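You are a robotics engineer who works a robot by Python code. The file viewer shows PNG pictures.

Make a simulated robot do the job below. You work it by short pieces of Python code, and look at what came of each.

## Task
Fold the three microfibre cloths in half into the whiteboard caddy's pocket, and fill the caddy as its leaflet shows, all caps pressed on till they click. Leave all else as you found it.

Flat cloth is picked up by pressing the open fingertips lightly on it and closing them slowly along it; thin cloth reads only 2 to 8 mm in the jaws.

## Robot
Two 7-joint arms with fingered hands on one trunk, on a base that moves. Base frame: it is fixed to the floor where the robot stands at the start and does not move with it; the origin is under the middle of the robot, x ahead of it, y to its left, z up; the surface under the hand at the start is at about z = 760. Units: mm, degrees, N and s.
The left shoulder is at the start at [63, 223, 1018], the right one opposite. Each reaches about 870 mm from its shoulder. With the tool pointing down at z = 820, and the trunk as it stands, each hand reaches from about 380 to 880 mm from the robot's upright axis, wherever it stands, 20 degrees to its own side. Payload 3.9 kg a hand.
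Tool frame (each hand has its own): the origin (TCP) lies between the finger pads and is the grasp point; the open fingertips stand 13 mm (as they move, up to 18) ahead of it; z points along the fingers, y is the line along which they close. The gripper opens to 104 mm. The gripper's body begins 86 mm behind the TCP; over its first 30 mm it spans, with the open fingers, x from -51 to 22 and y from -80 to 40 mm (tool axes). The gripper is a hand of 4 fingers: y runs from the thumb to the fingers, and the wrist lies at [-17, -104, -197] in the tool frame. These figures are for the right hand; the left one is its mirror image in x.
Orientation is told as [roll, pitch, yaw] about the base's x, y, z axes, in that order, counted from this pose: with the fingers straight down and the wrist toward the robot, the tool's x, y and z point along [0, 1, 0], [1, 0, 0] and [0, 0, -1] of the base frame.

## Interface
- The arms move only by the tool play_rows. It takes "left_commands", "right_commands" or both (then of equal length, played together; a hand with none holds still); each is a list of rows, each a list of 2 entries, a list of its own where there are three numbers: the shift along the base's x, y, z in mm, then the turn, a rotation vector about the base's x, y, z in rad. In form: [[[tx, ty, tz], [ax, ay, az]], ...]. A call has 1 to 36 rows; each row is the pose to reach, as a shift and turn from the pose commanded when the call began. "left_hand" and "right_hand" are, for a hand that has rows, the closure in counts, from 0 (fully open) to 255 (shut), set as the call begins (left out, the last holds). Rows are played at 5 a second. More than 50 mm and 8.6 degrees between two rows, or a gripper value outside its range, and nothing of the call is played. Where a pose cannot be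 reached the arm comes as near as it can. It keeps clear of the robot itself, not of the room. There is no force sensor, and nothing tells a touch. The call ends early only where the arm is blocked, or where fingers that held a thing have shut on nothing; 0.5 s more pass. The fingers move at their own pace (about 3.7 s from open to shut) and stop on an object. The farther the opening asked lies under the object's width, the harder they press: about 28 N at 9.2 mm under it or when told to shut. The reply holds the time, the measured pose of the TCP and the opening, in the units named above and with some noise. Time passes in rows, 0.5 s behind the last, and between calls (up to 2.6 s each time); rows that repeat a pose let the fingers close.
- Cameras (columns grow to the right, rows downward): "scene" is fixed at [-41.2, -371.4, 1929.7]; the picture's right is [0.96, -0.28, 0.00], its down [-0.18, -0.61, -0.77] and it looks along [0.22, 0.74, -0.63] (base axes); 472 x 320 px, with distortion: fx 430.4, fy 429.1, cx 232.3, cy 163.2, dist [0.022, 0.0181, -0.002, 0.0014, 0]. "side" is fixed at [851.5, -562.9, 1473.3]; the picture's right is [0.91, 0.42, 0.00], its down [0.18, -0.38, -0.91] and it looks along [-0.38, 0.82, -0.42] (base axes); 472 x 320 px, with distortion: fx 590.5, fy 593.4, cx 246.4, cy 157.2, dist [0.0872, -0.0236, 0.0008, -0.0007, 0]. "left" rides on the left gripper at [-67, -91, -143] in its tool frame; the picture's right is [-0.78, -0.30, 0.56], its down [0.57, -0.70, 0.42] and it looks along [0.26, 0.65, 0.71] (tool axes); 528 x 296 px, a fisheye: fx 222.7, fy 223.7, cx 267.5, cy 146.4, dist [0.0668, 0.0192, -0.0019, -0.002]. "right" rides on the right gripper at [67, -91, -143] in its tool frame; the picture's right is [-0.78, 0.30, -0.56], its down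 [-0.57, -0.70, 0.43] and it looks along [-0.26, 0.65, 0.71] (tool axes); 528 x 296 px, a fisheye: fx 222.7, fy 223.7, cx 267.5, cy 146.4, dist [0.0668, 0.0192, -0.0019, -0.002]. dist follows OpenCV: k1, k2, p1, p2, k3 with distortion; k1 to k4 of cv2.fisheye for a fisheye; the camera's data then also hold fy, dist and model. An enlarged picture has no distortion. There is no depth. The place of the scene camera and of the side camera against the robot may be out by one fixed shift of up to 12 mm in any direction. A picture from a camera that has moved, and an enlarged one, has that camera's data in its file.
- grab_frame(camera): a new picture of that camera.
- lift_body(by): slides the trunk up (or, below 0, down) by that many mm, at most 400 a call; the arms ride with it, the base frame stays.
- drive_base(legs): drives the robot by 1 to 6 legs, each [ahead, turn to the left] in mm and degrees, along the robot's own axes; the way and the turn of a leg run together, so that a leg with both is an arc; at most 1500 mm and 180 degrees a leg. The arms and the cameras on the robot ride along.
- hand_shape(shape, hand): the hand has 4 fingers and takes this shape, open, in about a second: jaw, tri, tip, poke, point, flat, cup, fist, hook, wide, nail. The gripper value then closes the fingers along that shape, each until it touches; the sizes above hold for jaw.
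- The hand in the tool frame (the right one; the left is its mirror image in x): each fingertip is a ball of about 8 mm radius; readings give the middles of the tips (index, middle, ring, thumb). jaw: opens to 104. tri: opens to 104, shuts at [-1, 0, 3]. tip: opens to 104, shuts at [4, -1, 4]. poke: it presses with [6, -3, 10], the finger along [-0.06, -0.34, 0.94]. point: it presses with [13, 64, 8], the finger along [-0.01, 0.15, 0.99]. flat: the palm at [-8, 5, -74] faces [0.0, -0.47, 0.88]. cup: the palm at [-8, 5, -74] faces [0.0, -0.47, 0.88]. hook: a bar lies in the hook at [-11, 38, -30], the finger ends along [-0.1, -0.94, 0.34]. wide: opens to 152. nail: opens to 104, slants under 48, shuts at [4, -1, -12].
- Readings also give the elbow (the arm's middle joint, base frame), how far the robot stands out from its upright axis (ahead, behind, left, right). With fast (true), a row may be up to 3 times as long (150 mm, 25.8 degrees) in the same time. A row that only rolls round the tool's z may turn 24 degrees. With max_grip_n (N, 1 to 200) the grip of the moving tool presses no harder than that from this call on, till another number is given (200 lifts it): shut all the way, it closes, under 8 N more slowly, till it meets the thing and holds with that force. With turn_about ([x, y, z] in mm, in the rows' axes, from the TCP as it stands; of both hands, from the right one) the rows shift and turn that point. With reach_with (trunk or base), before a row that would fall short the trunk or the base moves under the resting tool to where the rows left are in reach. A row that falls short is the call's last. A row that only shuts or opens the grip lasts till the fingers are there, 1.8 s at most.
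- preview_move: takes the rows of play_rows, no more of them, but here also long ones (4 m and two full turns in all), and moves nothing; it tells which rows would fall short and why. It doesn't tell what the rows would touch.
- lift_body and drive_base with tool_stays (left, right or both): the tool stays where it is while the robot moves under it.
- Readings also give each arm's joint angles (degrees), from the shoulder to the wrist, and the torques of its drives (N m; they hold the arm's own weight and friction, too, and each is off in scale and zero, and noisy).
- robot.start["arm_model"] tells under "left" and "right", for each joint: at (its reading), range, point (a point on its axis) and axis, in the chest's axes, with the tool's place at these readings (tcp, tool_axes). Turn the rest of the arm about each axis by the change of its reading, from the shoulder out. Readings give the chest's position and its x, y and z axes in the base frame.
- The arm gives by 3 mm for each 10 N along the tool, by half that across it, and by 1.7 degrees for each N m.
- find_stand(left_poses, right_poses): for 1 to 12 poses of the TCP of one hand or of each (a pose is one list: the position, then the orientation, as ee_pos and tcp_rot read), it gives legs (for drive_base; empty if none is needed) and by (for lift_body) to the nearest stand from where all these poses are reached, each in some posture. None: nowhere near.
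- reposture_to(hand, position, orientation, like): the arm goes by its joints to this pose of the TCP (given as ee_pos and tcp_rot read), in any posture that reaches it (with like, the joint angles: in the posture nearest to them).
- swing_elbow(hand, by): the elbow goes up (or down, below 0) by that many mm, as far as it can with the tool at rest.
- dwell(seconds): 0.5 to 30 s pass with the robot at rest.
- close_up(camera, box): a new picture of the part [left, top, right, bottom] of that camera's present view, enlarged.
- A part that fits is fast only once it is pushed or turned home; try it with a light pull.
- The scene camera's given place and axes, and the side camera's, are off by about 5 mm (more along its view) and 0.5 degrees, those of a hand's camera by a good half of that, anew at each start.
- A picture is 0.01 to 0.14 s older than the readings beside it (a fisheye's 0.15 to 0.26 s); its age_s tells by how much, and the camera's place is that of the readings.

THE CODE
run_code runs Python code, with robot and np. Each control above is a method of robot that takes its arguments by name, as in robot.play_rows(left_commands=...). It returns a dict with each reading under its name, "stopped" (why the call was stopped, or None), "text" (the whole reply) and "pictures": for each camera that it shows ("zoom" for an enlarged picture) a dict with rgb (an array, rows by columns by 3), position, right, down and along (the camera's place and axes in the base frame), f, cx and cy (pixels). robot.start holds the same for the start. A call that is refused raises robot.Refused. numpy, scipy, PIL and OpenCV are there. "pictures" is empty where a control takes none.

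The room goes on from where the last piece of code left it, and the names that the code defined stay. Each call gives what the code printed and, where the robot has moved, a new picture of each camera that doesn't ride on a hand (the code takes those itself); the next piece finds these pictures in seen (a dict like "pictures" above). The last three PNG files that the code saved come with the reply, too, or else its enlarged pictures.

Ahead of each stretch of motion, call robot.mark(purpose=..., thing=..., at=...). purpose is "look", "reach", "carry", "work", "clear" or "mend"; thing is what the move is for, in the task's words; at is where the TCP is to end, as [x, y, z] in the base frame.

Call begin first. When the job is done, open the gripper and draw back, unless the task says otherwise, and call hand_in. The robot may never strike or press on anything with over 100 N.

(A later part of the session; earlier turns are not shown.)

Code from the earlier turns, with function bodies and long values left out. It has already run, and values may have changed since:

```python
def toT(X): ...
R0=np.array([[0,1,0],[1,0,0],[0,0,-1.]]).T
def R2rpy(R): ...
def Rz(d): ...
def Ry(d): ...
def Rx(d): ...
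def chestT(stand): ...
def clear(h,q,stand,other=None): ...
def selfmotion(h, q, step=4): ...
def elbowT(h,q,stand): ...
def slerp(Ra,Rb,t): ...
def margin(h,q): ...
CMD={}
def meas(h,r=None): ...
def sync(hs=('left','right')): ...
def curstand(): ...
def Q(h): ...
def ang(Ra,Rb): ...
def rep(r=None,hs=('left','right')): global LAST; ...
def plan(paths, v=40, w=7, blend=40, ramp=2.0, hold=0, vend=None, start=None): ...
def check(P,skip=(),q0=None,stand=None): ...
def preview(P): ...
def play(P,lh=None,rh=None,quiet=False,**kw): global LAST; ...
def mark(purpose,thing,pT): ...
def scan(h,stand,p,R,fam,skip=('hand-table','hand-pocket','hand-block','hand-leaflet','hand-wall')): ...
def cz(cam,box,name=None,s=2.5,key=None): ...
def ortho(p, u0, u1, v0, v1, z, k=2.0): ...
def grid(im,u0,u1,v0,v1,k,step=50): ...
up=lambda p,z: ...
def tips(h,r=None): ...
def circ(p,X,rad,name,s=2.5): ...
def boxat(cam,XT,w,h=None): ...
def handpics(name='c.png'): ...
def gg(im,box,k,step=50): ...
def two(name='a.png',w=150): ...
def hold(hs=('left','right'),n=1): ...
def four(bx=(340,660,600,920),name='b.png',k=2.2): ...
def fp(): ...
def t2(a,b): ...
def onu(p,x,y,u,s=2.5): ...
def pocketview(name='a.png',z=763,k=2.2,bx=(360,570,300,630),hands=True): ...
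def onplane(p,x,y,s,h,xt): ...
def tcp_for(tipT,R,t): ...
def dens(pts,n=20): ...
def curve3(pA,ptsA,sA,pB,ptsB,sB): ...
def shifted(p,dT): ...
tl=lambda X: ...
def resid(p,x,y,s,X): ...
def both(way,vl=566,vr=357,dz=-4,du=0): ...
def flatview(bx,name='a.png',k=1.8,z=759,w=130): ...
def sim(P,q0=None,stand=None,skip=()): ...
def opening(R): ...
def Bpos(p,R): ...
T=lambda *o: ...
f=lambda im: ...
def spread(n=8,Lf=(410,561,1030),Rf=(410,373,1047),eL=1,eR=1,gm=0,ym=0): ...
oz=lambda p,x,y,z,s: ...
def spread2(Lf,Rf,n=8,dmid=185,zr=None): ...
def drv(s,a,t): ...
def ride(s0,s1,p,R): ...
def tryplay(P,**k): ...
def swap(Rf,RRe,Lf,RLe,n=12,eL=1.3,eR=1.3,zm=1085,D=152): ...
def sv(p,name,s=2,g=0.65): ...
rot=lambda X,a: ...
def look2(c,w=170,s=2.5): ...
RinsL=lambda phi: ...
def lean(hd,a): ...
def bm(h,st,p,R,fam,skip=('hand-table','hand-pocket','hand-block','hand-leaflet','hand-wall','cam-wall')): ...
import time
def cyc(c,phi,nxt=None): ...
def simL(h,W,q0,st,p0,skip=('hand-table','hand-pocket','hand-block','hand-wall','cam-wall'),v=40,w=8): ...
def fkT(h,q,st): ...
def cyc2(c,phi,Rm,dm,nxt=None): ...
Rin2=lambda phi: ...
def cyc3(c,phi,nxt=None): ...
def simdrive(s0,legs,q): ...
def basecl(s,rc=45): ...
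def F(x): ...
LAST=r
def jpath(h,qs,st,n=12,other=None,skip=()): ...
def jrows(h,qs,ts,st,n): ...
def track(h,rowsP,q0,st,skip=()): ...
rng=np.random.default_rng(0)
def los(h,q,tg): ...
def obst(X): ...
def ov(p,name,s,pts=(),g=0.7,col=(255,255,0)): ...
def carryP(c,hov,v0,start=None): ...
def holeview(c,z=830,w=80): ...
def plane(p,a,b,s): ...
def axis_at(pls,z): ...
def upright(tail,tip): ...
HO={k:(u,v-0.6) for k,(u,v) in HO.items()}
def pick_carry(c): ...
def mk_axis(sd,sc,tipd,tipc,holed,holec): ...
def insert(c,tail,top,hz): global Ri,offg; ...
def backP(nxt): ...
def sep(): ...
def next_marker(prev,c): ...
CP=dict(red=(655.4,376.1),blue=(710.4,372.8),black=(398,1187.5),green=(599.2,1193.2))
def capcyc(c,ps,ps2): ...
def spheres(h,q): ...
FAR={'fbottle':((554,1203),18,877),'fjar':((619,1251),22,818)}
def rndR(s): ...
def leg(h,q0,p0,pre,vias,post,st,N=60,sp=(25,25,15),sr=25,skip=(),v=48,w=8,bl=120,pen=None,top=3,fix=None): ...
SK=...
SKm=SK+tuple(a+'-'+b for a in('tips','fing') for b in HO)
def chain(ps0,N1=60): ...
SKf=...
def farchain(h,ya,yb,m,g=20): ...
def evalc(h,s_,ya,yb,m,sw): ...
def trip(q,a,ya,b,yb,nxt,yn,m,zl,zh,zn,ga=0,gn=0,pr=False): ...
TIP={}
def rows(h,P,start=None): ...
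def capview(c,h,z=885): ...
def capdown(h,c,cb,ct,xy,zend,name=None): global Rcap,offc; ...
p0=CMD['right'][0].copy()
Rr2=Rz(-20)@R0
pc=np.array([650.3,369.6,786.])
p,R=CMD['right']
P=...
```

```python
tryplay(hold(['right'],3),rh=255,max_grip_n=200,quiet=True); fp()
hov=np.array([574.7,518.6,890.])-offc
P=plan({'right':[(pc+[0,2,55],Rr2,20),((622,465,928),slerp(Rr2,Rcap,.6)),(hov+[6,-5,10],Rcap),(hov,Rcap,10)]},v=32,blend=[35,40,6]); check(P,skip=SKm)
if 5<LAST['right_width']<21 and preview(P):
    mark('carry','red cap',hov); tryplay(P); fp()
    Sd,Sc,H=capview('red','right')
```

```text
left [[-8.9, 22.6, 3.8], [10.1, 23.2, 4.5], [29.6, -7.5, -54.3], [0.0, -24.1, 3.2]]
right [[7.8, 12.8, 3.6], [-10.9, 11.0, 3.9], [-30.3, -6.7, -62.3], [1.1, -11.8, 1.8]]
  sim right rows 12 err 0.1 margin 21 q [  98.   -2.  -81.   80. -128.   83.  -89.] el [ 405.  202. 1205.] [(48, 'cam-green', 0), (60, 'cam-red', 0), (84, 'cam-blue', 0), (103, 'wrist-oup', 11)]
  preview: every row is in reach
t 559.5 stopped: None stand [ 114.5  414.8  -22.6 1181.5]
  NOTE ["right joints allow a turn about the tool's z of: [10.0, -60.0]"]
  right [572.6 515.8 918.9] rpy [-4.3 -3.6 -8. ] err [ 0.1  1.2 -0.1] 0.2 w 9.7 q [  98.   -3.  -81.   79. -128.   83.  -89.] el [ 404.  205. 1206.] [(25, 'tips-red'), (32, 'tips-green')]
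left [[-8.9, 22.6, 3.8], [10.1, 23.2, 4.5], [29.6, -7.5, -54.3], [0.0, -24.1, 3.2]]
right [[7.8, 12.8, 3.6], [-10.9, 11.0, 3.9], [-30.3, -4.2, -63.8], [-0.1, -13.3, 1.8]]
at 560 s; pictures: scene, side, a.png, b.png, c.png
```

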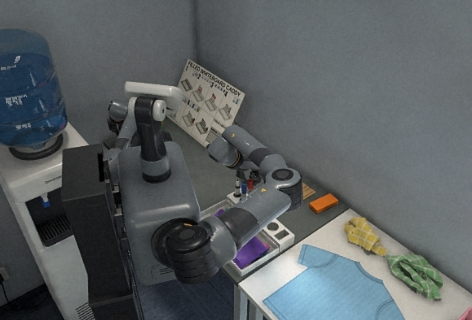

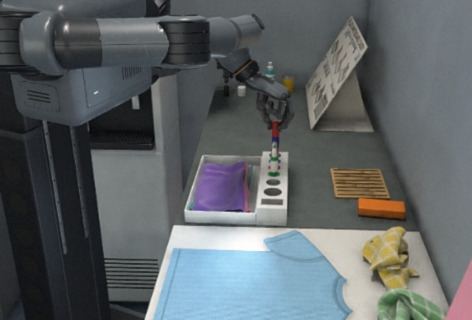

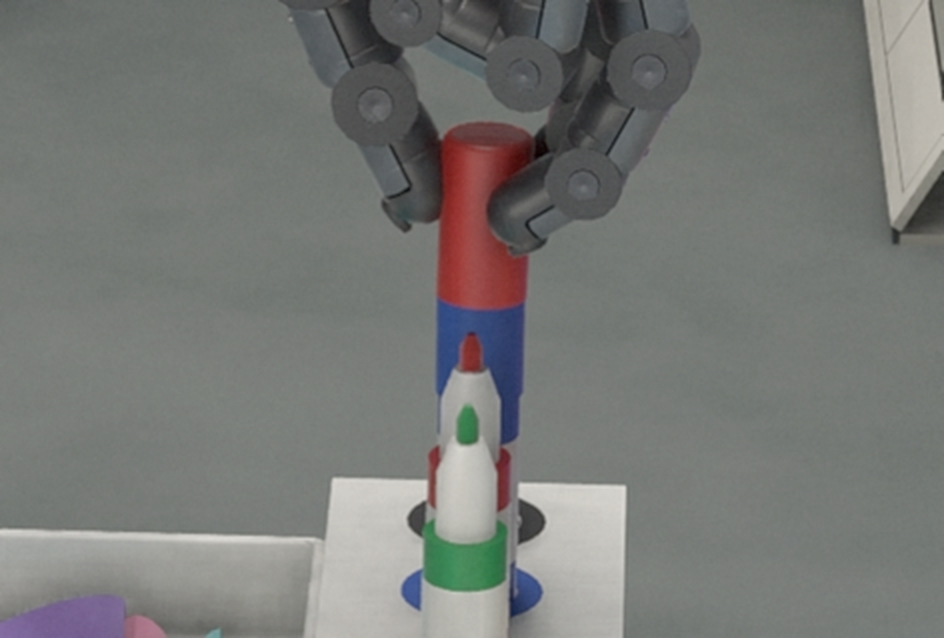

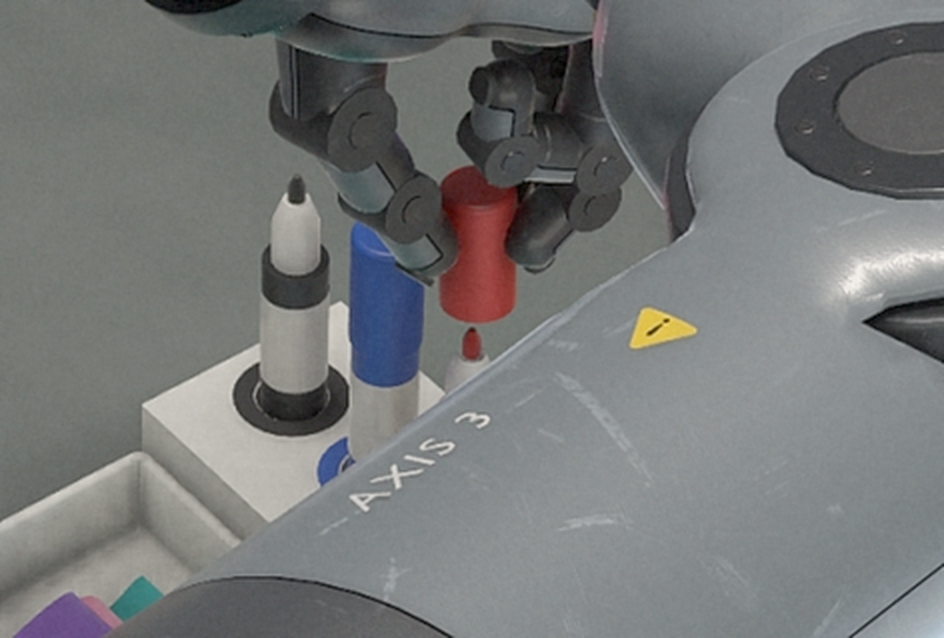

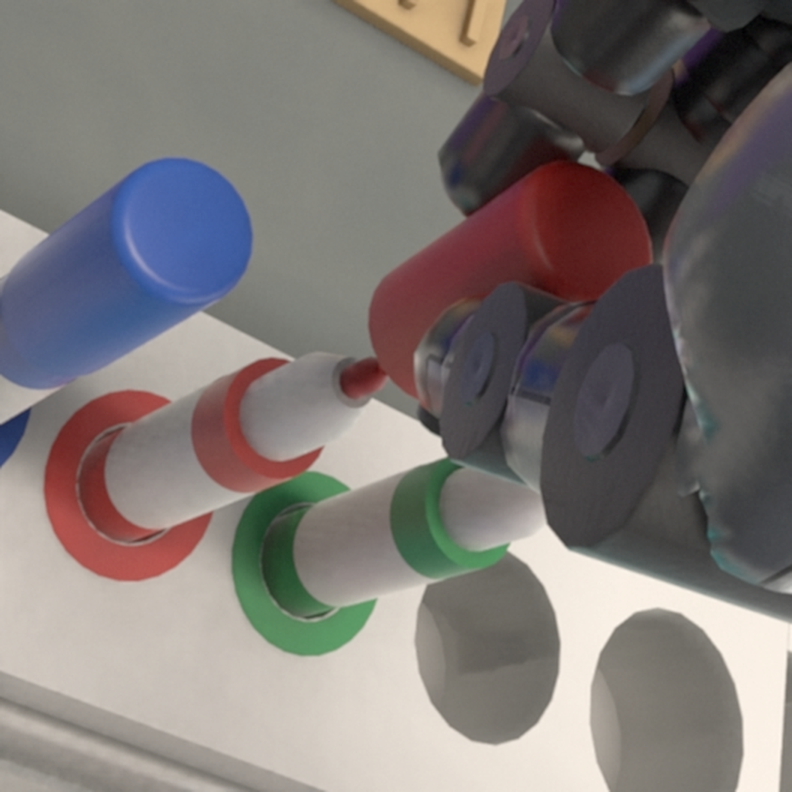

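```python
cb=T((Sd,482,294,2),(Sc,477,299,2)); ct=T((Sd,487,137,2),(Sc,478,188,2)); print(cb,ct,TIP['red'])
def cappress(h,c,cb,ct,xy,zseat=852.3,over=8.5,name=None):
    global Rcap,offc,pseat
    Cr=upright(cb,ct); Rcap=Cr@CMD[h][1]; offc=Cr@(np.array(cb)-CMD[h][0]); print('off',offc,'tilt',ang(Cr,np.eye(3)))
    pseat=np.array([*xy,zseat])-offc
    P=plan({h:[(np.array([*xy,cb[2]-5.])-offc,Rcap,4),(pseat+[0,0,5],Rcap,6),(pseat-[0,0,over],Rcap,3.5)]},v=8,w=2.5,blend=2,hold=1); check(P,skip=SKm)
    mark('work',name or c+' cap, press on till it clicks',pseat); tryplay(P); fp()
if np.linalg.norm(cb[0][:2]-TIP['red'][0][:2])<6 and ang(upright(cb[0],ct[0]),np.eye(3))<9:
    cappress('right','red',cb[0],ct[0],(574.7,518.4))
    Sd,Sc,H=capview('red','right',865)
```

```text
(array([576.6, 519. , 890.6]), [0.2, 0.2]) (array([577.2, 520.9, 926.2]), [0.0, 0.0]) (array([574.7, 518.7, 881.6]), [0.1, 0.1])
off [  4.5   5.9 -28.1] tilt 3.203428440332549
  sim right rows 13 err 0.1 margin 20 q [  94.   -3.  -86.   81. -133.   78.  -84.] el [ 404.  198. 1182.] [(104, 'wrist-oup', 0), (107, 'wrist-chest', 2), (274, 'fing-wall', 0), (367, 'tips-leaflet', 10)]
t 562.3 stopped: None stand [ 112.8  414.1  -22.6 1180.4]
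  NOTE ["right joints allow a turn about the tool's z of: [20.0, -60.0]"]
  right [570.6 513.7 878.9] rpy [-1.  -4.7 -8.3] err [0.4 1.2 7. ] 0.6 w 10.0 q [  94.   -3.  -85.   81. -133.   79.  -84.] el [ 405.  198. 1183.] [(-15, 'tips-red'), (1, 'tips-green')]
left [[-8.9, 22.6, 3.8], [10.1, 23.2, 4.5], [29.6, -7.5, -54.3], [0.0, -24.1, 3.2]]
right [[9.2, 11.5, 2.7], [-10.9, 10.9, 3.5], [-30.3, -4.2, -63.8], [-1.4, -12.9, 2.0]]
at 562 s; pictures: scene, side, a.png, b.png, c.png
```

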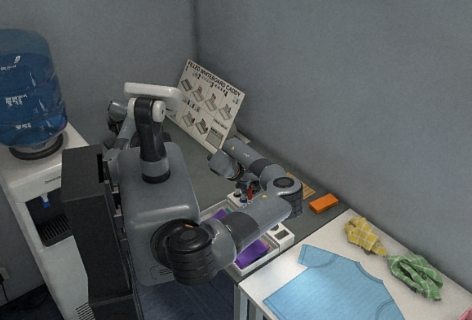

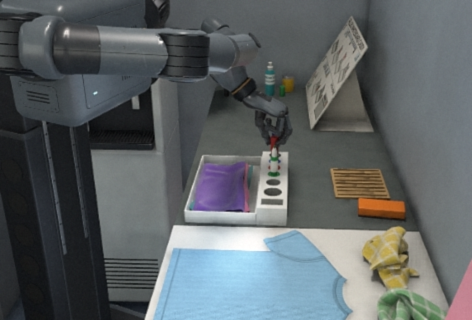

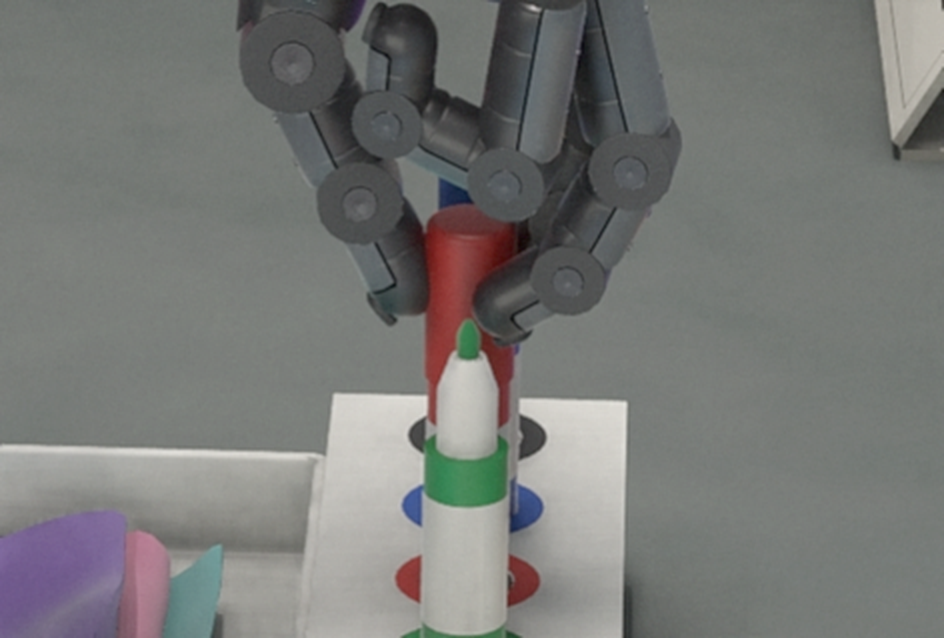

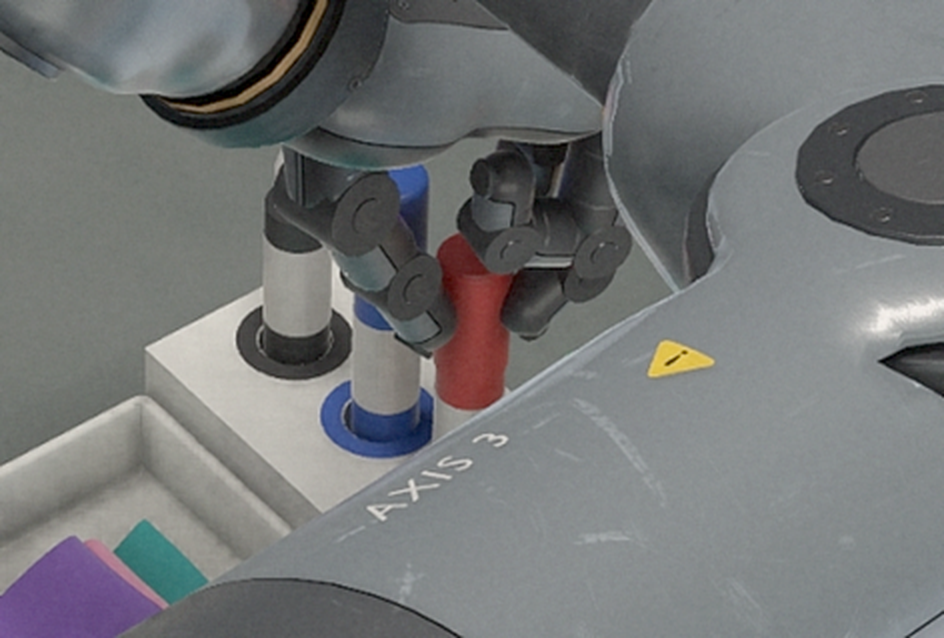

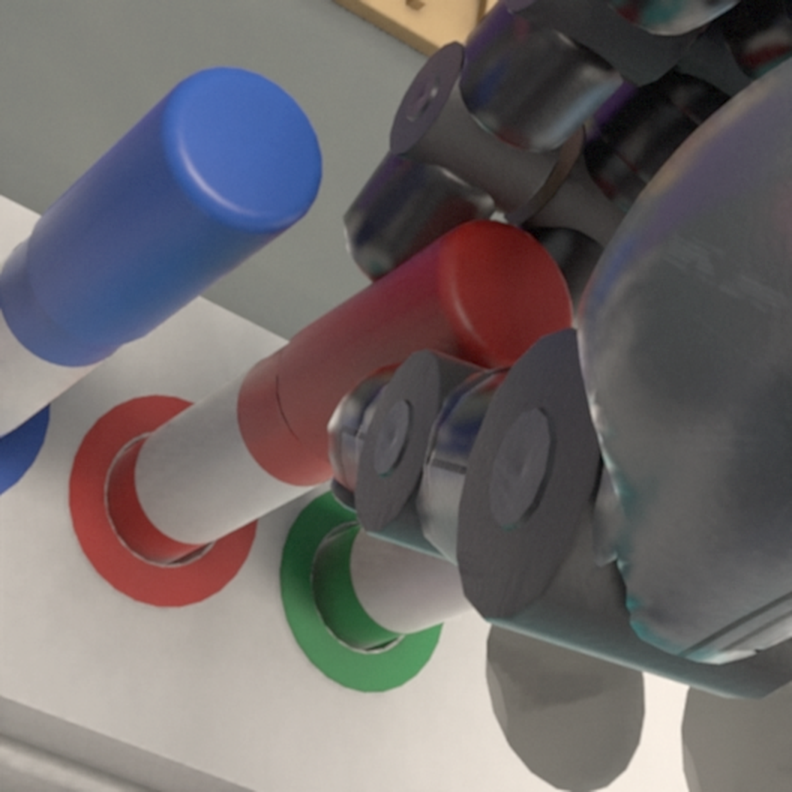

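```python
def pull(h,c,name=None,d=9):
    P={h:[(pseat+[0,0,z],Rcap) for z in(-3,2,6,d)]}
    mark('work',name or c+' cap, light pull',P[h][-1][0]); tryplay(P)
pull('right','red'); Sd,Sc,H=capview('red','right',860)
```

```text
t 563.3 stopped: None stand [ 114.6  414.5  -22.6 1179.9]
  NOTE ["right joints allow a turn about the tool's z of: [20.0, -60.0]"]
  right [570.4 512.7 889.3] rpy [-0.9 -4.1 -8.3] err [ 0.2  0.1 -0.1] 0.2 w 9.7 q [  95.   -2.  -84.   82. -132.   80.  -85.] el [ 405.  193. 1189.] [(-5, 'tips-red'), (6, 'tips-green')]
at 563 s; pictures: scene, side, a.png, b.png, c.png
```

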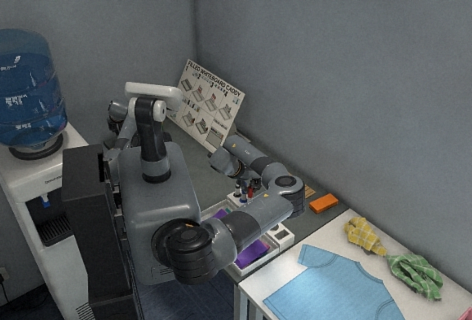

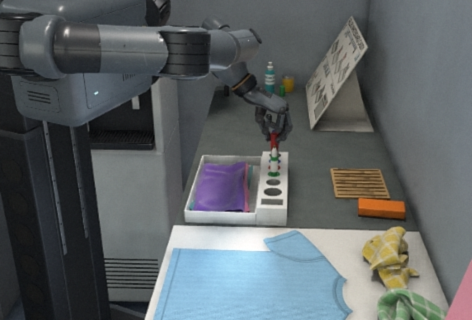

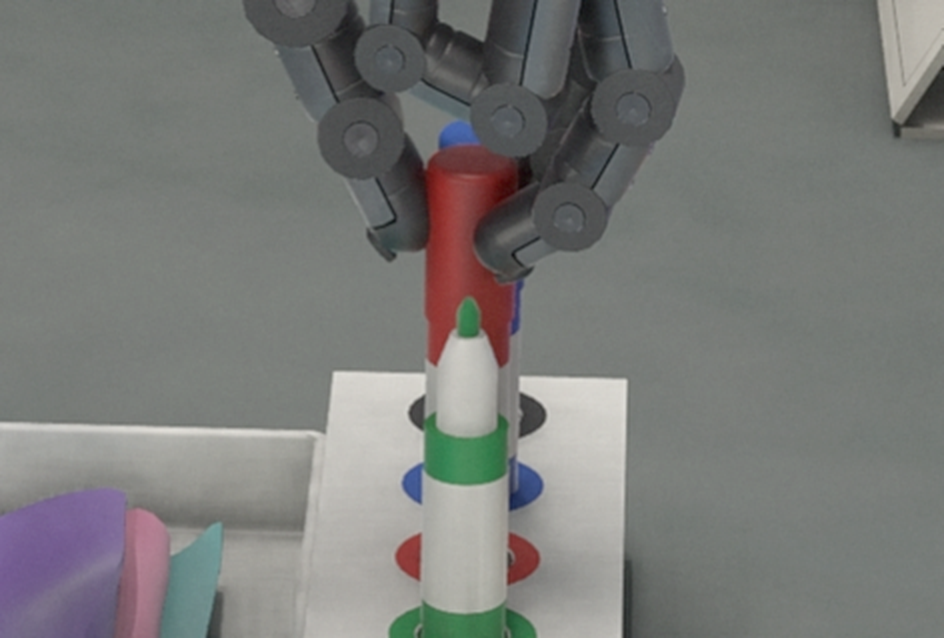

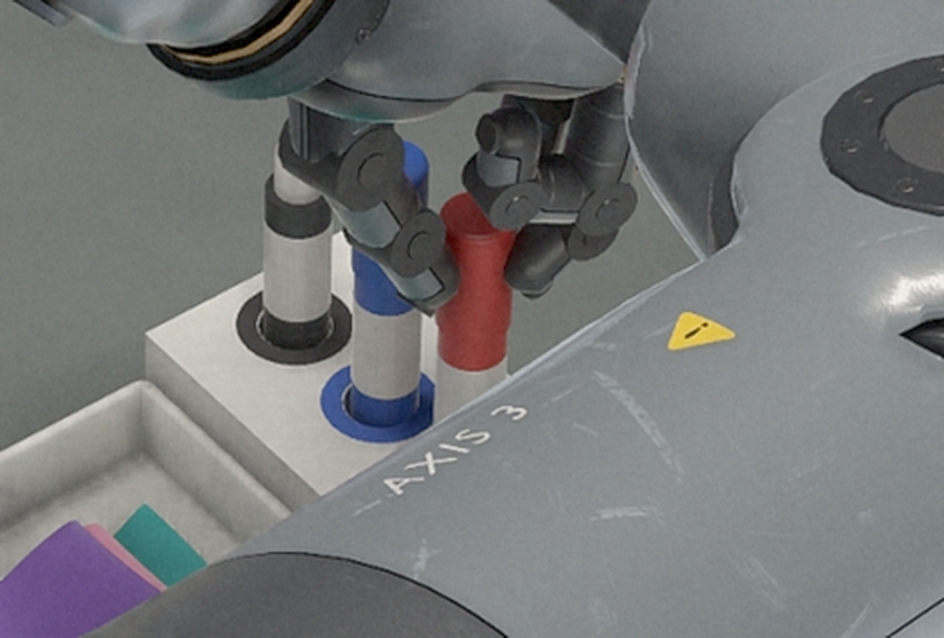

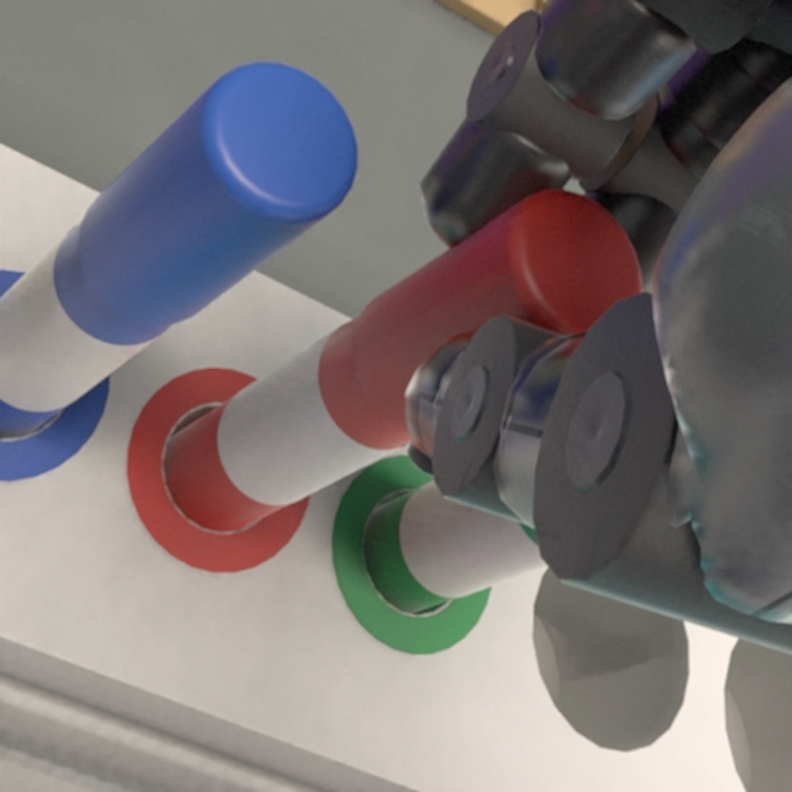

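```python
st=curstand()
def los2(h,q,s_,tg):
    X,r,n=spheres(h,q); Rc,c=chestT(s_); X=X@Rc.T+c; o=toT(np.array([-41.2,-371.4,1929.7])); m=999
    for t in tg:
        d=np.array(t,float)-o; d/=np.linalg.norm(d); m=min(m,(np.linalg.norm(np.cross(X-o,d),axis=1)-r).min())
    return round(m)
TG=[(576,592,870),(574,481,870),(573,438,810),(573,438,890),(572,390,802)]
EXTRA={k:(HO[k],10,890) for k in HO}; out=[]; qR=Q('right'); pS=pseat+[0,0,1]; t0=time.time()
while time.time()-t0<40:
    pk=np.array([rng.uniform(380,520),rng.uniform(-150,120),rng.uniform(980,1080)]); ya,al,ga=rng.uniform(-80,0),rng.uniform(20,80),rng.uniform(0,80)
    Rk=Rz(ya)@Ry(-al)@Rx(ga)@R0 if rng.random()<.5 else Rz(ya)@Ry(-al)@Rz(-ga)@R0
    Pr=plan({'right':[(pS+[0,-2,40],Rcap,16),(pk,Rk)]},v=46,w=8,blend=25,start={'right':(pS,Rcap)})['right']
    o=track('right',Pr,qR,st,SKm)
    if o[0]>1 or o[1]<8 or o[3]>16: continue
    cands=[q for q in selfmotion('right',o[4][-1],10) if margin('right',q)>10 and clear('right',q,st[:3]+(1020,))[0][0]>35]
    if not cands: continue
    sc=[min(los2('right',q,st[:3]+(z,),TG) for z in(1400,1250)) for q in cands]; i=int(np.argmax(sc))
    out.append((min(sc[i],30)-len(Pr),sc[i],len(Pr),pk,Rk,o[4][-1],cands[i],Pr))
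out.sort(key=lambda a:-a[0]); print(len(out))
for a in out[:6]: print(a[1:3],a[3].round(0),a[4][:,2].round(2),a[4][:,0].round(2),a[5].round(0),elbowT('right',a[5],st).round(0),'->',a[6].round(0),elbowT('right',a[6],st).round(0))
```

```text
15
(53, 18) [ 505. -103.  981.] [ 0.5 -0.  -0.9] [0.8 0.4 0.5] [  84.  102.  -93.  126. -144.   55.  -57.] [  62.  -97. 1274.] -> [   1.   60.    7.  125. -153.   73.  -99.] [  26.  -64. 1041.]
(39, 19) [ 461. -149. 1045.] [ 0.4 -0.3 -0.8] [ 0.9 -0.   0.5] [  90.  100.  -88.  125. -135.   87.  -46.] [  72.  -96. 1283.] -> [  18.   79.   -6.  125. -152.  101.  -68.] [  58. -105. 1139.]
(35, 19) [ 495. -128. 1046.] [ 0.3 -0.3 -0.9] [0.9 0.3 0.2] [  94.   97.  -91.  124. -137.   80.  -73.] [  89.  -96. 1288.] -> [  23.   76.   -9.  124. -153.   94.  -97.] [  77. -106. 1128.]
(16, 17) [ 496.  -36. 1016.] [ 0.3 -0.2 -0.9] [0.9 0.4 0.1] [  93.   87.  -90.  130. -134.   87.  -66.] [ 135.  -98. 1285.] -> [  33.   72.  -23.  131. -152.  103.  -91.] [ 115. -106. 1124.]
(-1, 19) [ 441. -146. 1029.] [ 0.3 -0.5 -0.8] [0.9 0.  0.3] [  94.   94.  -98.  128. -144.   98.  -47.] [ 101.  -98. 1285.] -> [  42.   91.  -40.  129. -152.  105.  -59.] [  78. -110. 1210.]
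(-14, 16) [ 478.   12. 1066.] [ 0.3 -0.1 -0.9] [0.9 0.3 0.3] [  90.   93.  -74.  134. -119.   90.  -60.] [ 108.  -98. 1287.] -> [  46.   81.  -26.  133. -129.  104.  -71.] [ 117. -113. 1187.]
at 563 s; pictures: none, as the robot has not moved
```

```python
print(EXTRA, FAR, SK, SKm, SKf, HO, CP, TIP)
Pp=out[0][7]
for p,R in Pp: print(p.round(0),R2rpy(R).round(0))
handpics()
```

```text
{'black': ((576.3, 592.8), 10, 890), 'blue': ((575.8, 556.0), 10, 890), 'red': ((574.8, 518.6), 10, 890), 'green': ((574, 481.0), 10, 890)} {'fbottle': ((554, 1203), 18, 877), 'fjar': ((619, 1251), 22, 818)} ('cam-table', 'tips-table', 'fing-table', 'hand-table', 'tips-blue', 'fing-blue', 'tips-block', 'fing-block', 'fing-pocket', 'tips-pocket') ('cam-table', 'tips-table', 'fing-table', 'hand-table', 'tips-blue', 'fing-blue', 'tips-block', 'fing-block', 'fing-pocket', 'tips-pocket', 'tips-black', 'tips-blue', 'tips-red', 'tips-green', 'fing-black', 'fing-blue', 'fing-red', 'fing-green') ('cam-table', 'tips-table', 'fing-table', 'hand-table', 'tips-block', 'fing-block', 'fing-pocket', 'tips-pocket', 'hand-block', 'hand-lwall', 'fing-lwall', 'tips-lwall') {'black': (576.3, 592.8), 'blue': (575.8, 556.0), 'red': (574.8, 518.6), 'green': (574, 481.0)} {'red': (655.4, 376.1), 'blue': (710.4, 372.8), 'black': (398, 1187.5), 'green': (599.2, 1193.2)} {'black': (array([576.9, 592.1, 881.4]), [0.1, 0.1]), 'blue': (array([576. , 554.6, 881.7]), [0.0, 0.0]), 'red': (array([574.7, 518.7, 881.6]), [0.1, 0.1]), 'green': (array([574.3, 481.3, 881.5]), [0.4, 0.4])}
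[570. 512. 893.] [-1. -4. -8.]
[570. 511. 908.] [-1. -4. -8.]
[570. 504. 918.] [-1. -4. -9.]
[567. 479. 924.] [  0.  -5. -11.]
[562. 435. 929.] [  2.  -7. -15.]
[558. 391. 933.] [  4.  -8. -19.]
[553. 348. 937.] [  5.  -9. -24.]
[548. 304. 941.] [  7. -10. -28.]
[543. 260. 946.] [  9. -11. -33.]
[539. 216. 950.] [ 11. -12. -37.]
[534. 172. 954.] [ 14. -13. -41.]
[529. 128. 959.] [ 16. -13. -46.]
[525.  85. 963.] [ 18. -14. -51.]
[520.  41. 967.] [ 20. -14. -55.]
[515.  -3. 971.] [ 23. -14. -60.]
[511. -47. 976.] [ 25. -13. -64.]
[507. -85. 979.] [ 27. -13. -68.]
[ 505. -103.  981.] [ 28. -13. -70.]
at 563 s; pictures: c.png
```

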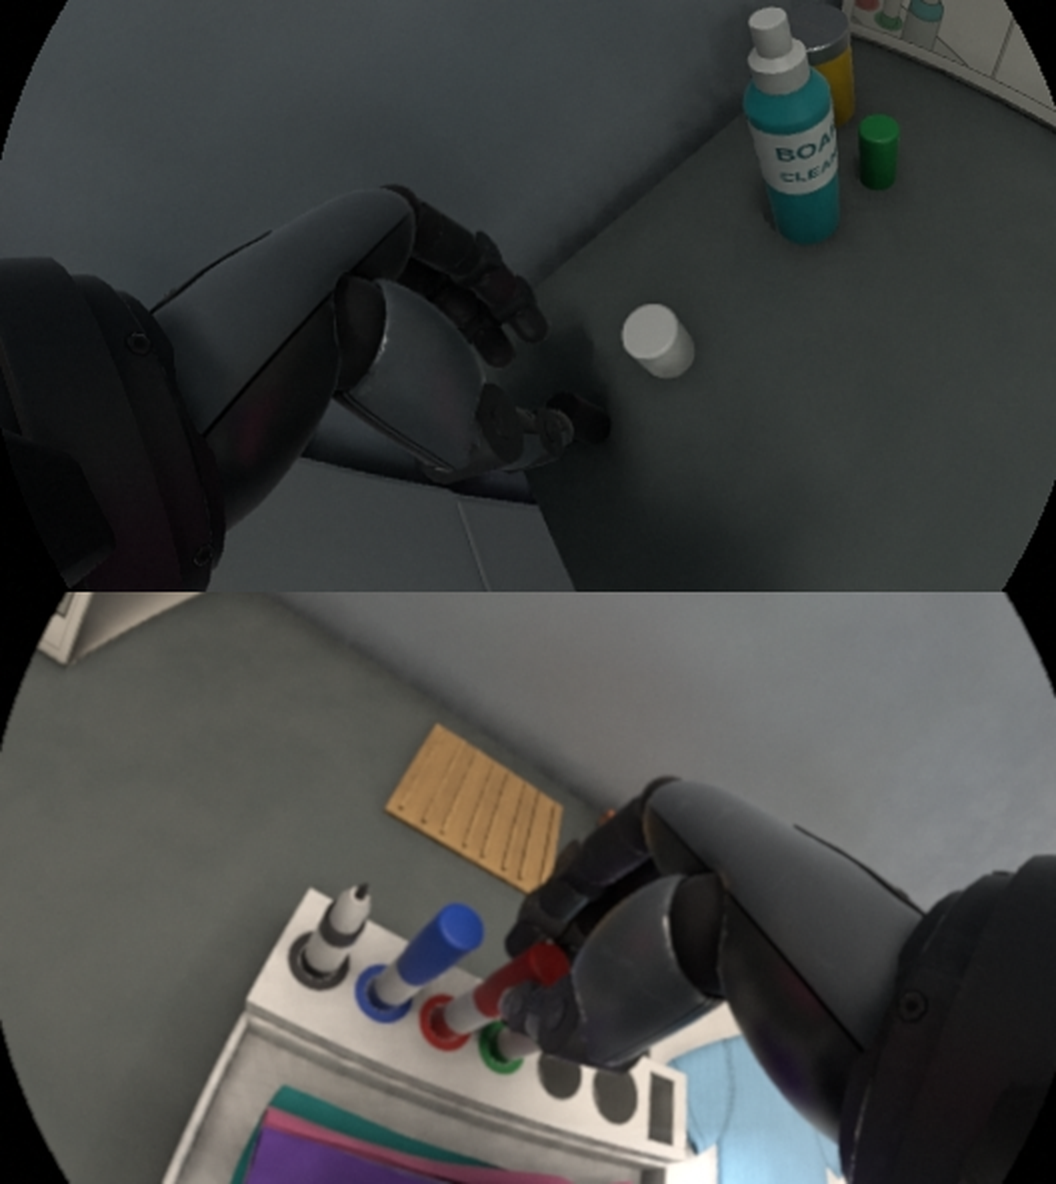

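```python
Lk=cz('left',boxat('left',[396,1185,778],110,110))
im=Lk['rgb'].astype(float); im2=np.clip((im/255)**0.6*1.7,0,1)*255
Lk2=dict(Lk); Lk2['rgb']=im2.astype(np.uint8)
ov(Lk2,'a.png',2)
print(Lk['rgb'].shape)
print(toT(tips('left')) if False else [toT(t).round(1) for t in tips('left')])
```

```text
(528, 528, 3)
[array([ 408.8, 1205.4,  818.2]), array([ 390. , 1208. ,  817.5]), array([ 367.2, 1179.9,  876.4]), array([ 395. , 1159.9,  819. ])]
at 563 s; pictures: a.png
```

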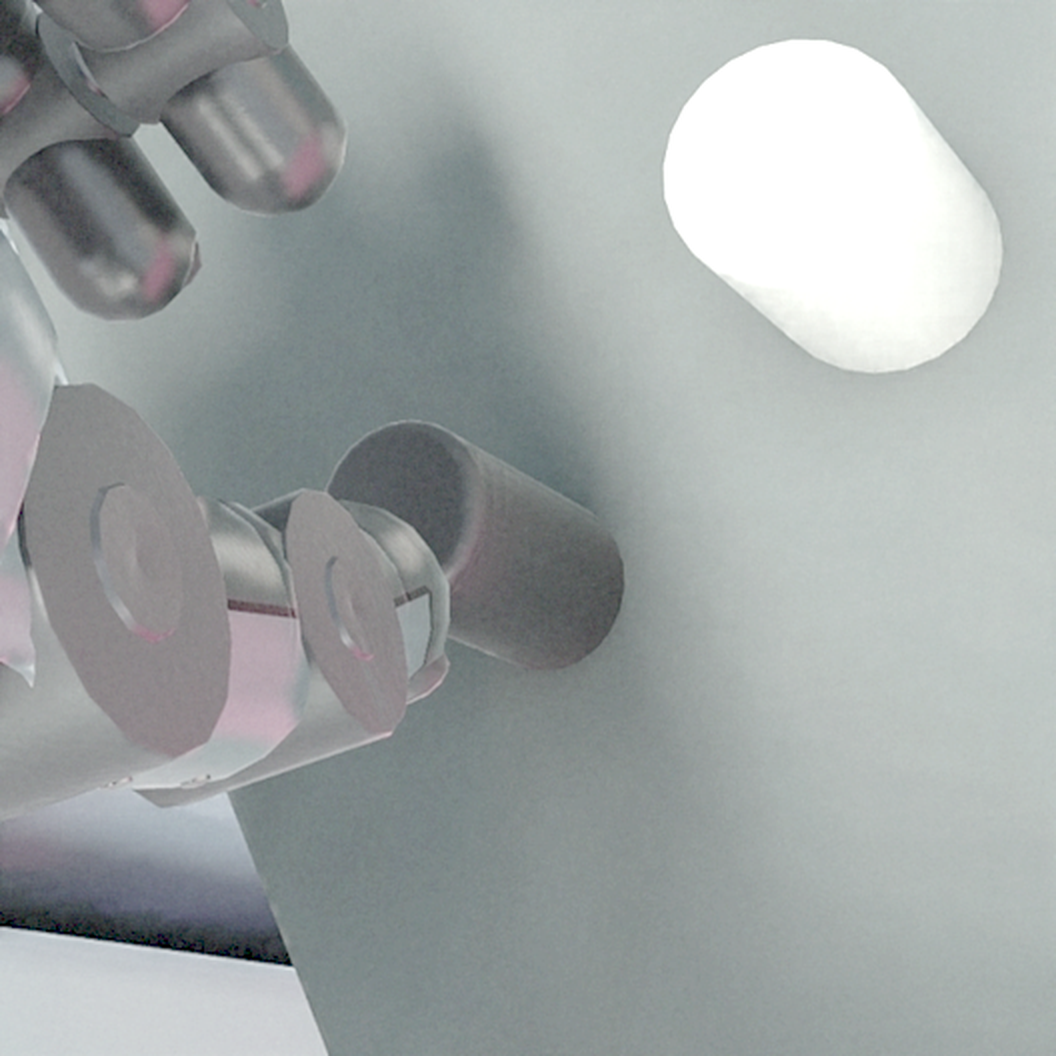

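```python
print(oz(Lk,403,508,793.5,2),oz(Lk,553,592,758,2))
print(oz(Lk,800,165,791,2),oz(Lk,878,255,758,2))
ov(Lk2,'a.png',2,[toT(t) for t in tips('left')]+[[398,1187.5,793],[398,1187.5,757]])
print(meas('left'))
```

```text
[ 390.1 1181.8  793.5] [ 388.6 1180.9  758. ]
[ 443.3 1186.   791. ] [ 441.9 1189.5  758. ]
(array([ 397.5, 1183.9,  822.1]), array([[-1. ,  0.1,  0. ],
       [ 0.1,  1. , -0. ],
       [-0. , -0. , -1. ]]))
at 563 s; pictures: a.png
```

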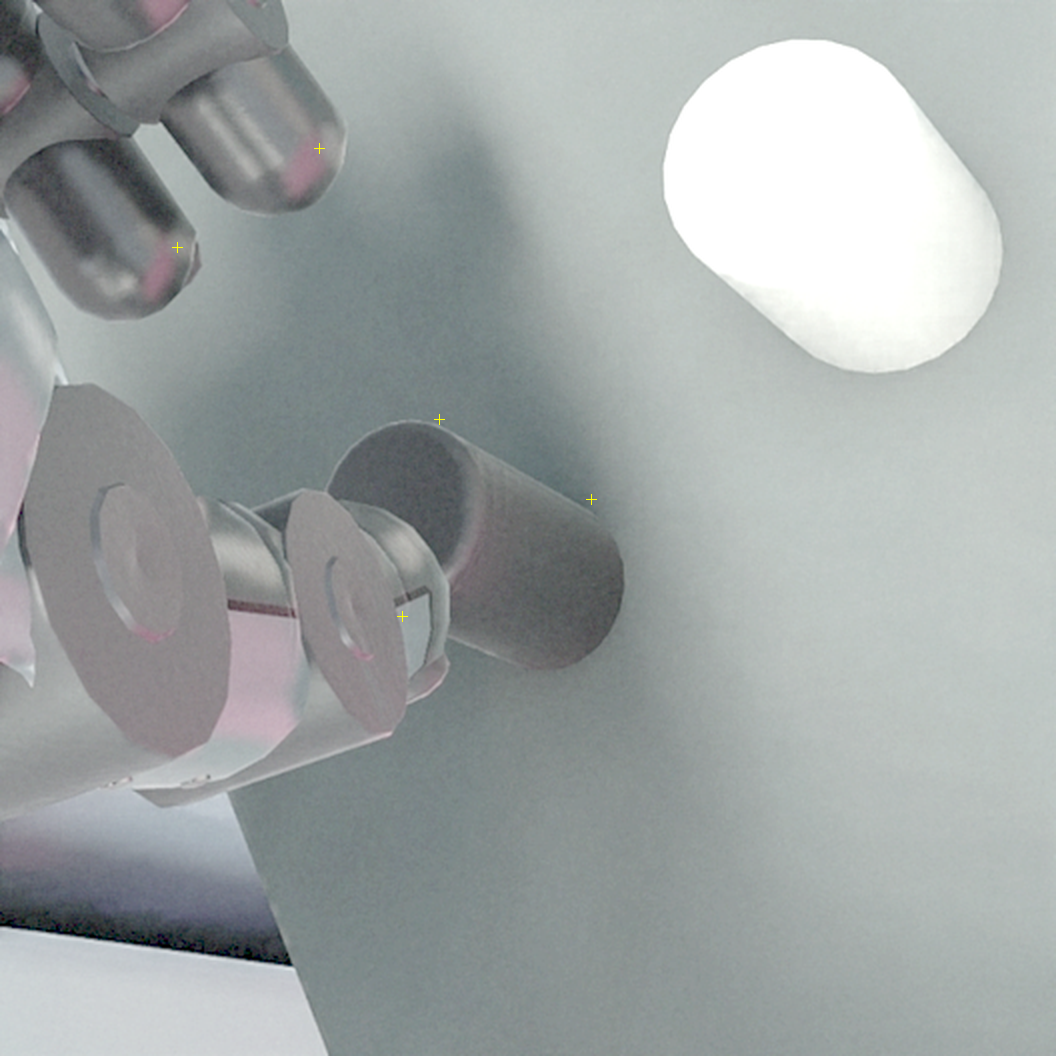

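```python
X=[398,1187,800]
Sd=cz('side',boxat('side',X,50,50)); Sc=cz('scene',boxat('scene',X,40,40))
pts=[toT(t) for t in tips('left')]+[[398,1187.5,793],[398,1187.5,757]]
ov(Sd,'a.png',2,pts,g=.55); ov(Sc,'b.png',2,pts,g=.55)
```

```text
at 563 s; pictures: a.png, b.png
```

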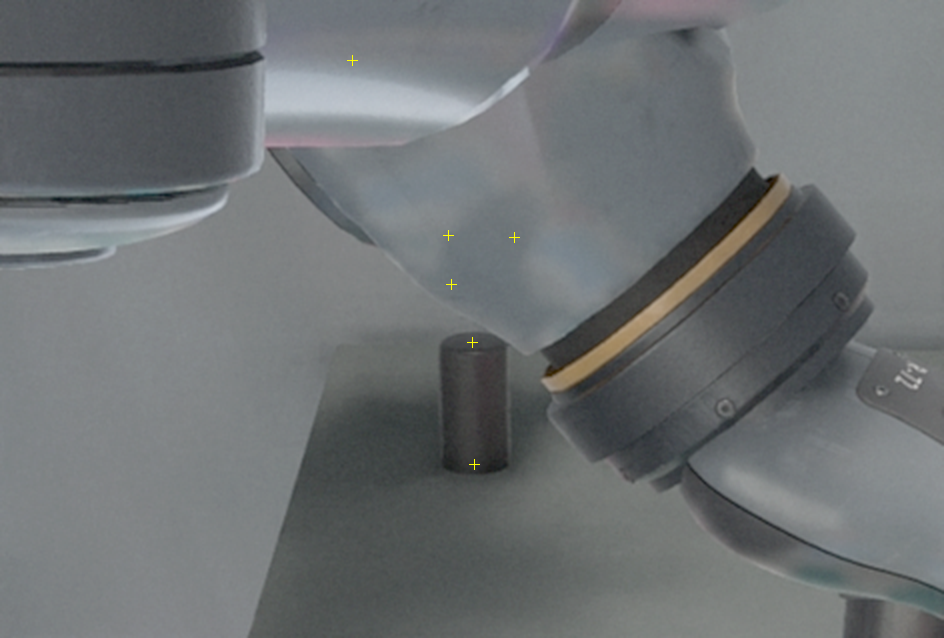

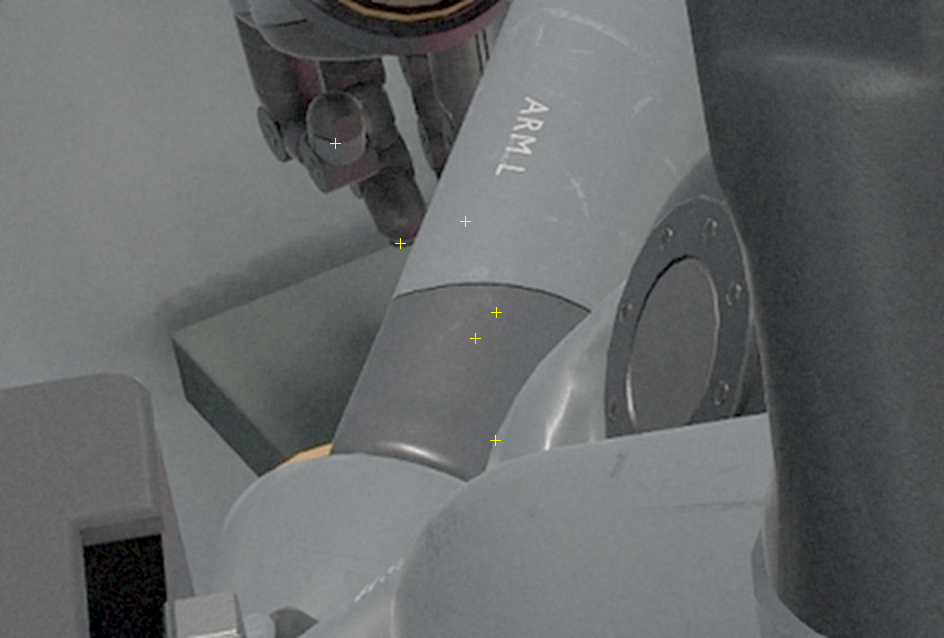

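```python
P=plan({'right':[(pS,Rcap,4)]},v=6,w=2)
mark('carry','red marker, back on its seat',pS); tryplay(P,quiet=True)
mark('clear','red cap',out[0][7][-1][0])
tryplay(hold(('right',),3),rh=183); fp()
P={'right':list(out[0][7])}; check(P,skip=SKm)
```

```text
t 565.9 stopped: None stand [ 114.5  414.5  -22.6 1179.9]
  NOTE ["right joints allow a turn about the tool's z of: [20.0, -60.0]"]
  right [570.3 513.  881.3] rpy [-0.8 -4.1 -8.3] err [ 0.1  0.5 -0.1] 0.3 w 31.1 q [  94.   -2.  -85.   81. -132.   79.  -84.] el [ 405.  196. 1185.] [(-21, 'tips-red'), (1, 'tips-green')]
left [[-8.9, 22.6, 3.8], [10.1, 23.2, 4.5], [29.6, -7.5, -54.3], [0.0, -24.1, 3.2]]
right [[9.1, 22.4, 4.2], [-10.9, 22.8, 4.2], [-29.5, -7.0, -54.6], [0.0, -23.3, 2.2]]
  sim right rows 18 err 0.0 margin 9 q [  84.  102.  -94.  126. -144.   55.  -57.] el [  62.  -97. 1275.] [(91, 'wrist-chest', 4), (105, 'wrist-oup', 2), (271, 'cam-blue', 8), (276, 'cam-red', 9)]
at 566 s; pictures: scene, side
```

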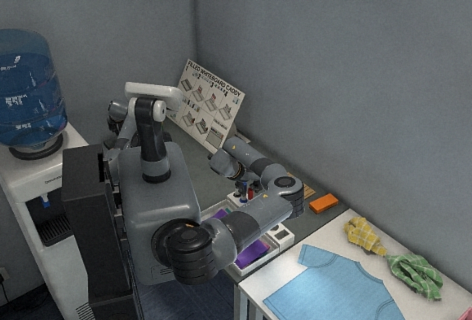

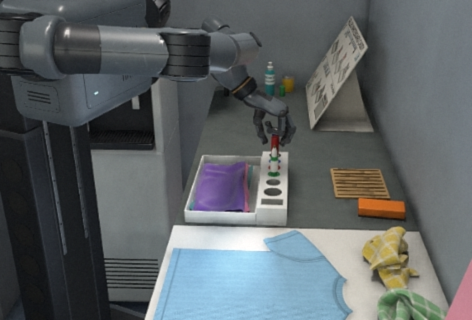

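```python
tryplay(P)
r=robot.swing_elbow(hand='right',by=-233); rep(r)
```

```text
t 570.0 stopped: None stand [ 114.4  414.2  -22.6 1179.2]
  NOTE ["right joints allow a turn about the tool's z of: [270.0, -60.0]"]
  right [ 504.8 -102.7  981.4] rpy [ 27.9 -12.9 -69.9] err [-0.1 -0.1  0.5] 0.1 w 31.3 q [  80.  102.  -89.  126. -144.   55.  -58.] el [  60.  -97. 1271.] [(211, 'tips-table'), (239, 'wrist-chest')]
t 572.9 stopped: None stand [ 114.4  414.2  -22.6 1179.6]
  left [ 397.4 1183.7  822.1] rpy [-0.1  0.3 83.9] err [ 0.4 -0.3  0.1] 0.3 w 30.0 q [-31.  28.  67.  83.  16. -69.  41.] el [188. 788. 974.] [(40, 'fore-disp'), (53, 'tips-table')]
  right [ 504.4 -102.   981.1] rpy [ 27.6 -13.  -69.8] err [-0.4  0.6  0.2] 0.3 w 31.3 q [   1.   60.    7.  125. -153.   73. -100.] el [  26.  -64. 1039.] [(211, 'tips-table'), (239, 'wrist-chest')]
at 573 s; pictures: scene, side
```

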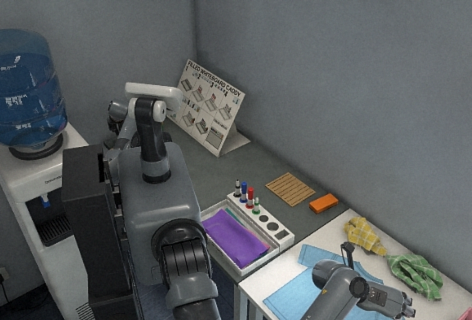

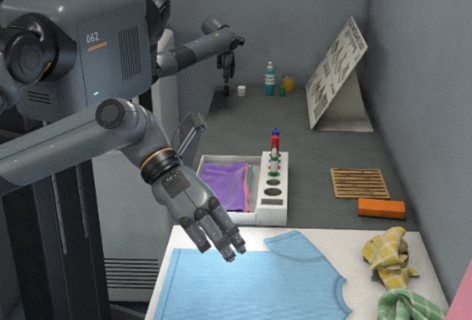

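```python
X=[398,1187,800]
Sd=cz('side',boxat('side',X,50,50))
pts=[toT(t) for t in tips('left')]+[[398,1187.5,793],[398,1187.5,757]]
ov(Sd,'a.png',2,pts,g=.55)
S2=cz('side',boxat('side',[575,540,850],90,90)); ov(S2,'b.png',1.5)
S3=cz('scene',boxat('scene',[575,540,850],60,60)); ov(S3,'c.png',1.5)
print(np.array(pts).round(1))
```

```text
[[ 408.6 1205.2  818.2]
 [ 389.8 1207.9  817.5]
 [ 367.1 1179.7  876.4]
 [ 394.8 1159.8  819. ]
 [ 398.  1187.5  793. ]
 [ 398.  1187.5  757. ]]
at 573 s; pictures: a.png, b.png, c.png
```

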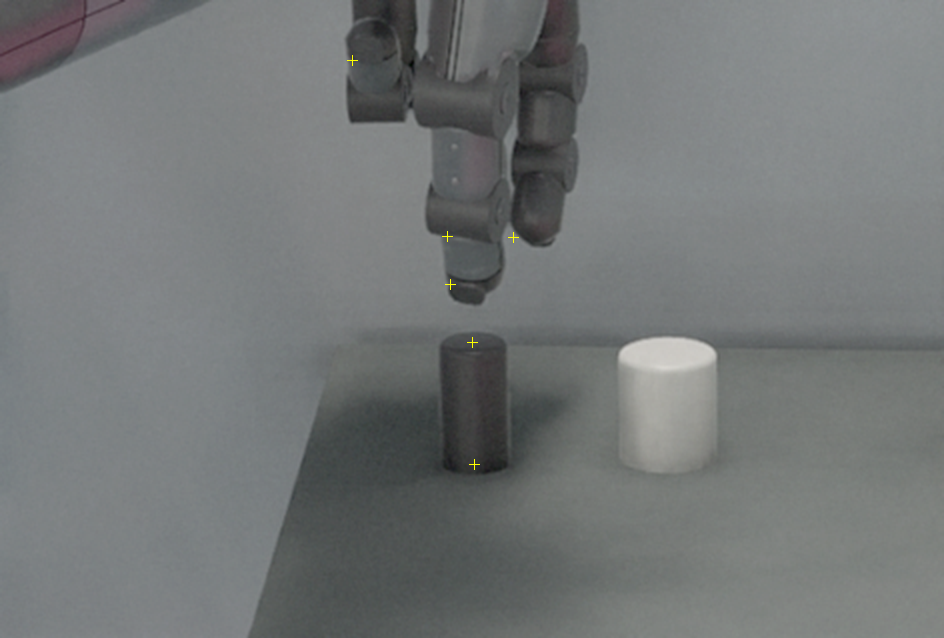

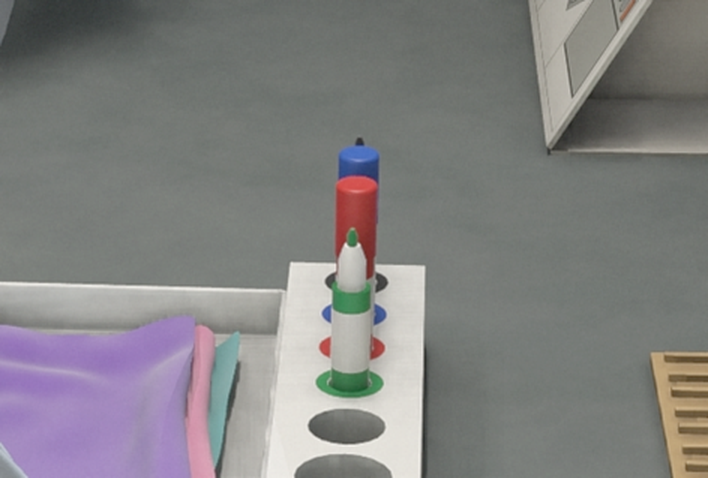

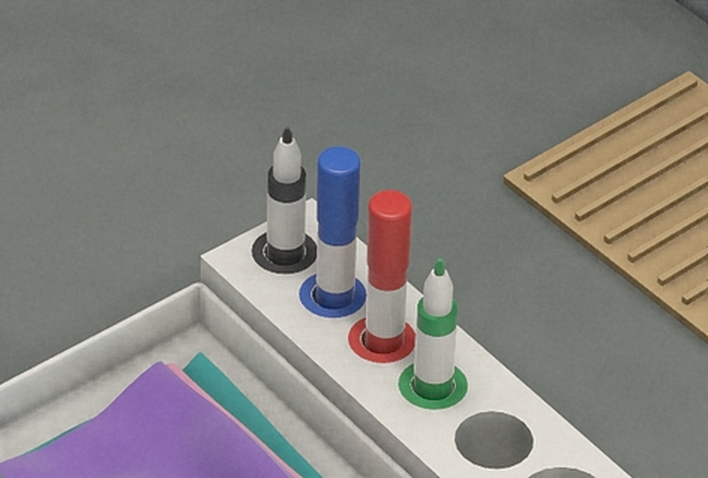

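```python
Rk=CMD['left'][1]; pk=np.array([391.5,1180.8,785.])
P=plan({'left':[(np.array([391.5,1180.8,808.]),Rk,8),(pk,Rk,8)]},v=10,w=3,blend=6); check(P,skip=SKf)
mark('reach','black cap',pk); tryplay(P)
Sd=cz('side',boxat('side',[398,1187,800],50,50)); ov(Sd,'a.png',2,g=.55)
Lk=cz('left',boxat('left',[391,1181,783],110,110)); ov(Lk,'b.png',1.5,g=.4)
```

```text
sim left rows 6 err 0.1 margin 35 q [-30.  26.  65.  80.  14. -63.  42.] el [188. 778. 965.] [(41, 'fore-disp', 0), (120, 'fore-jug', 0), (161, 'elbow-chest', 4), (233, 'elbow-pocket', 5)]
t 574.4 stopped: None stand [ 114.4  414.2  -22.6 1179.5]
  NOTE ["left joints allow a turn about the tool's z of: [80.0, -80.0]"]
  left [ 392.1 1180.6  784.9] rpy [-0.1  0.3 83.9] err [ 0.6 -0.2 -0.1] 0.3 w 30.0 q [-30.  26.  65.  80.  15. -64.  41.] el [188. 778. 965.] [(16, 'tips-table'), (46, 'fore-disp')]
at 574 s; pictures: scene, side, a.png, b.png
```

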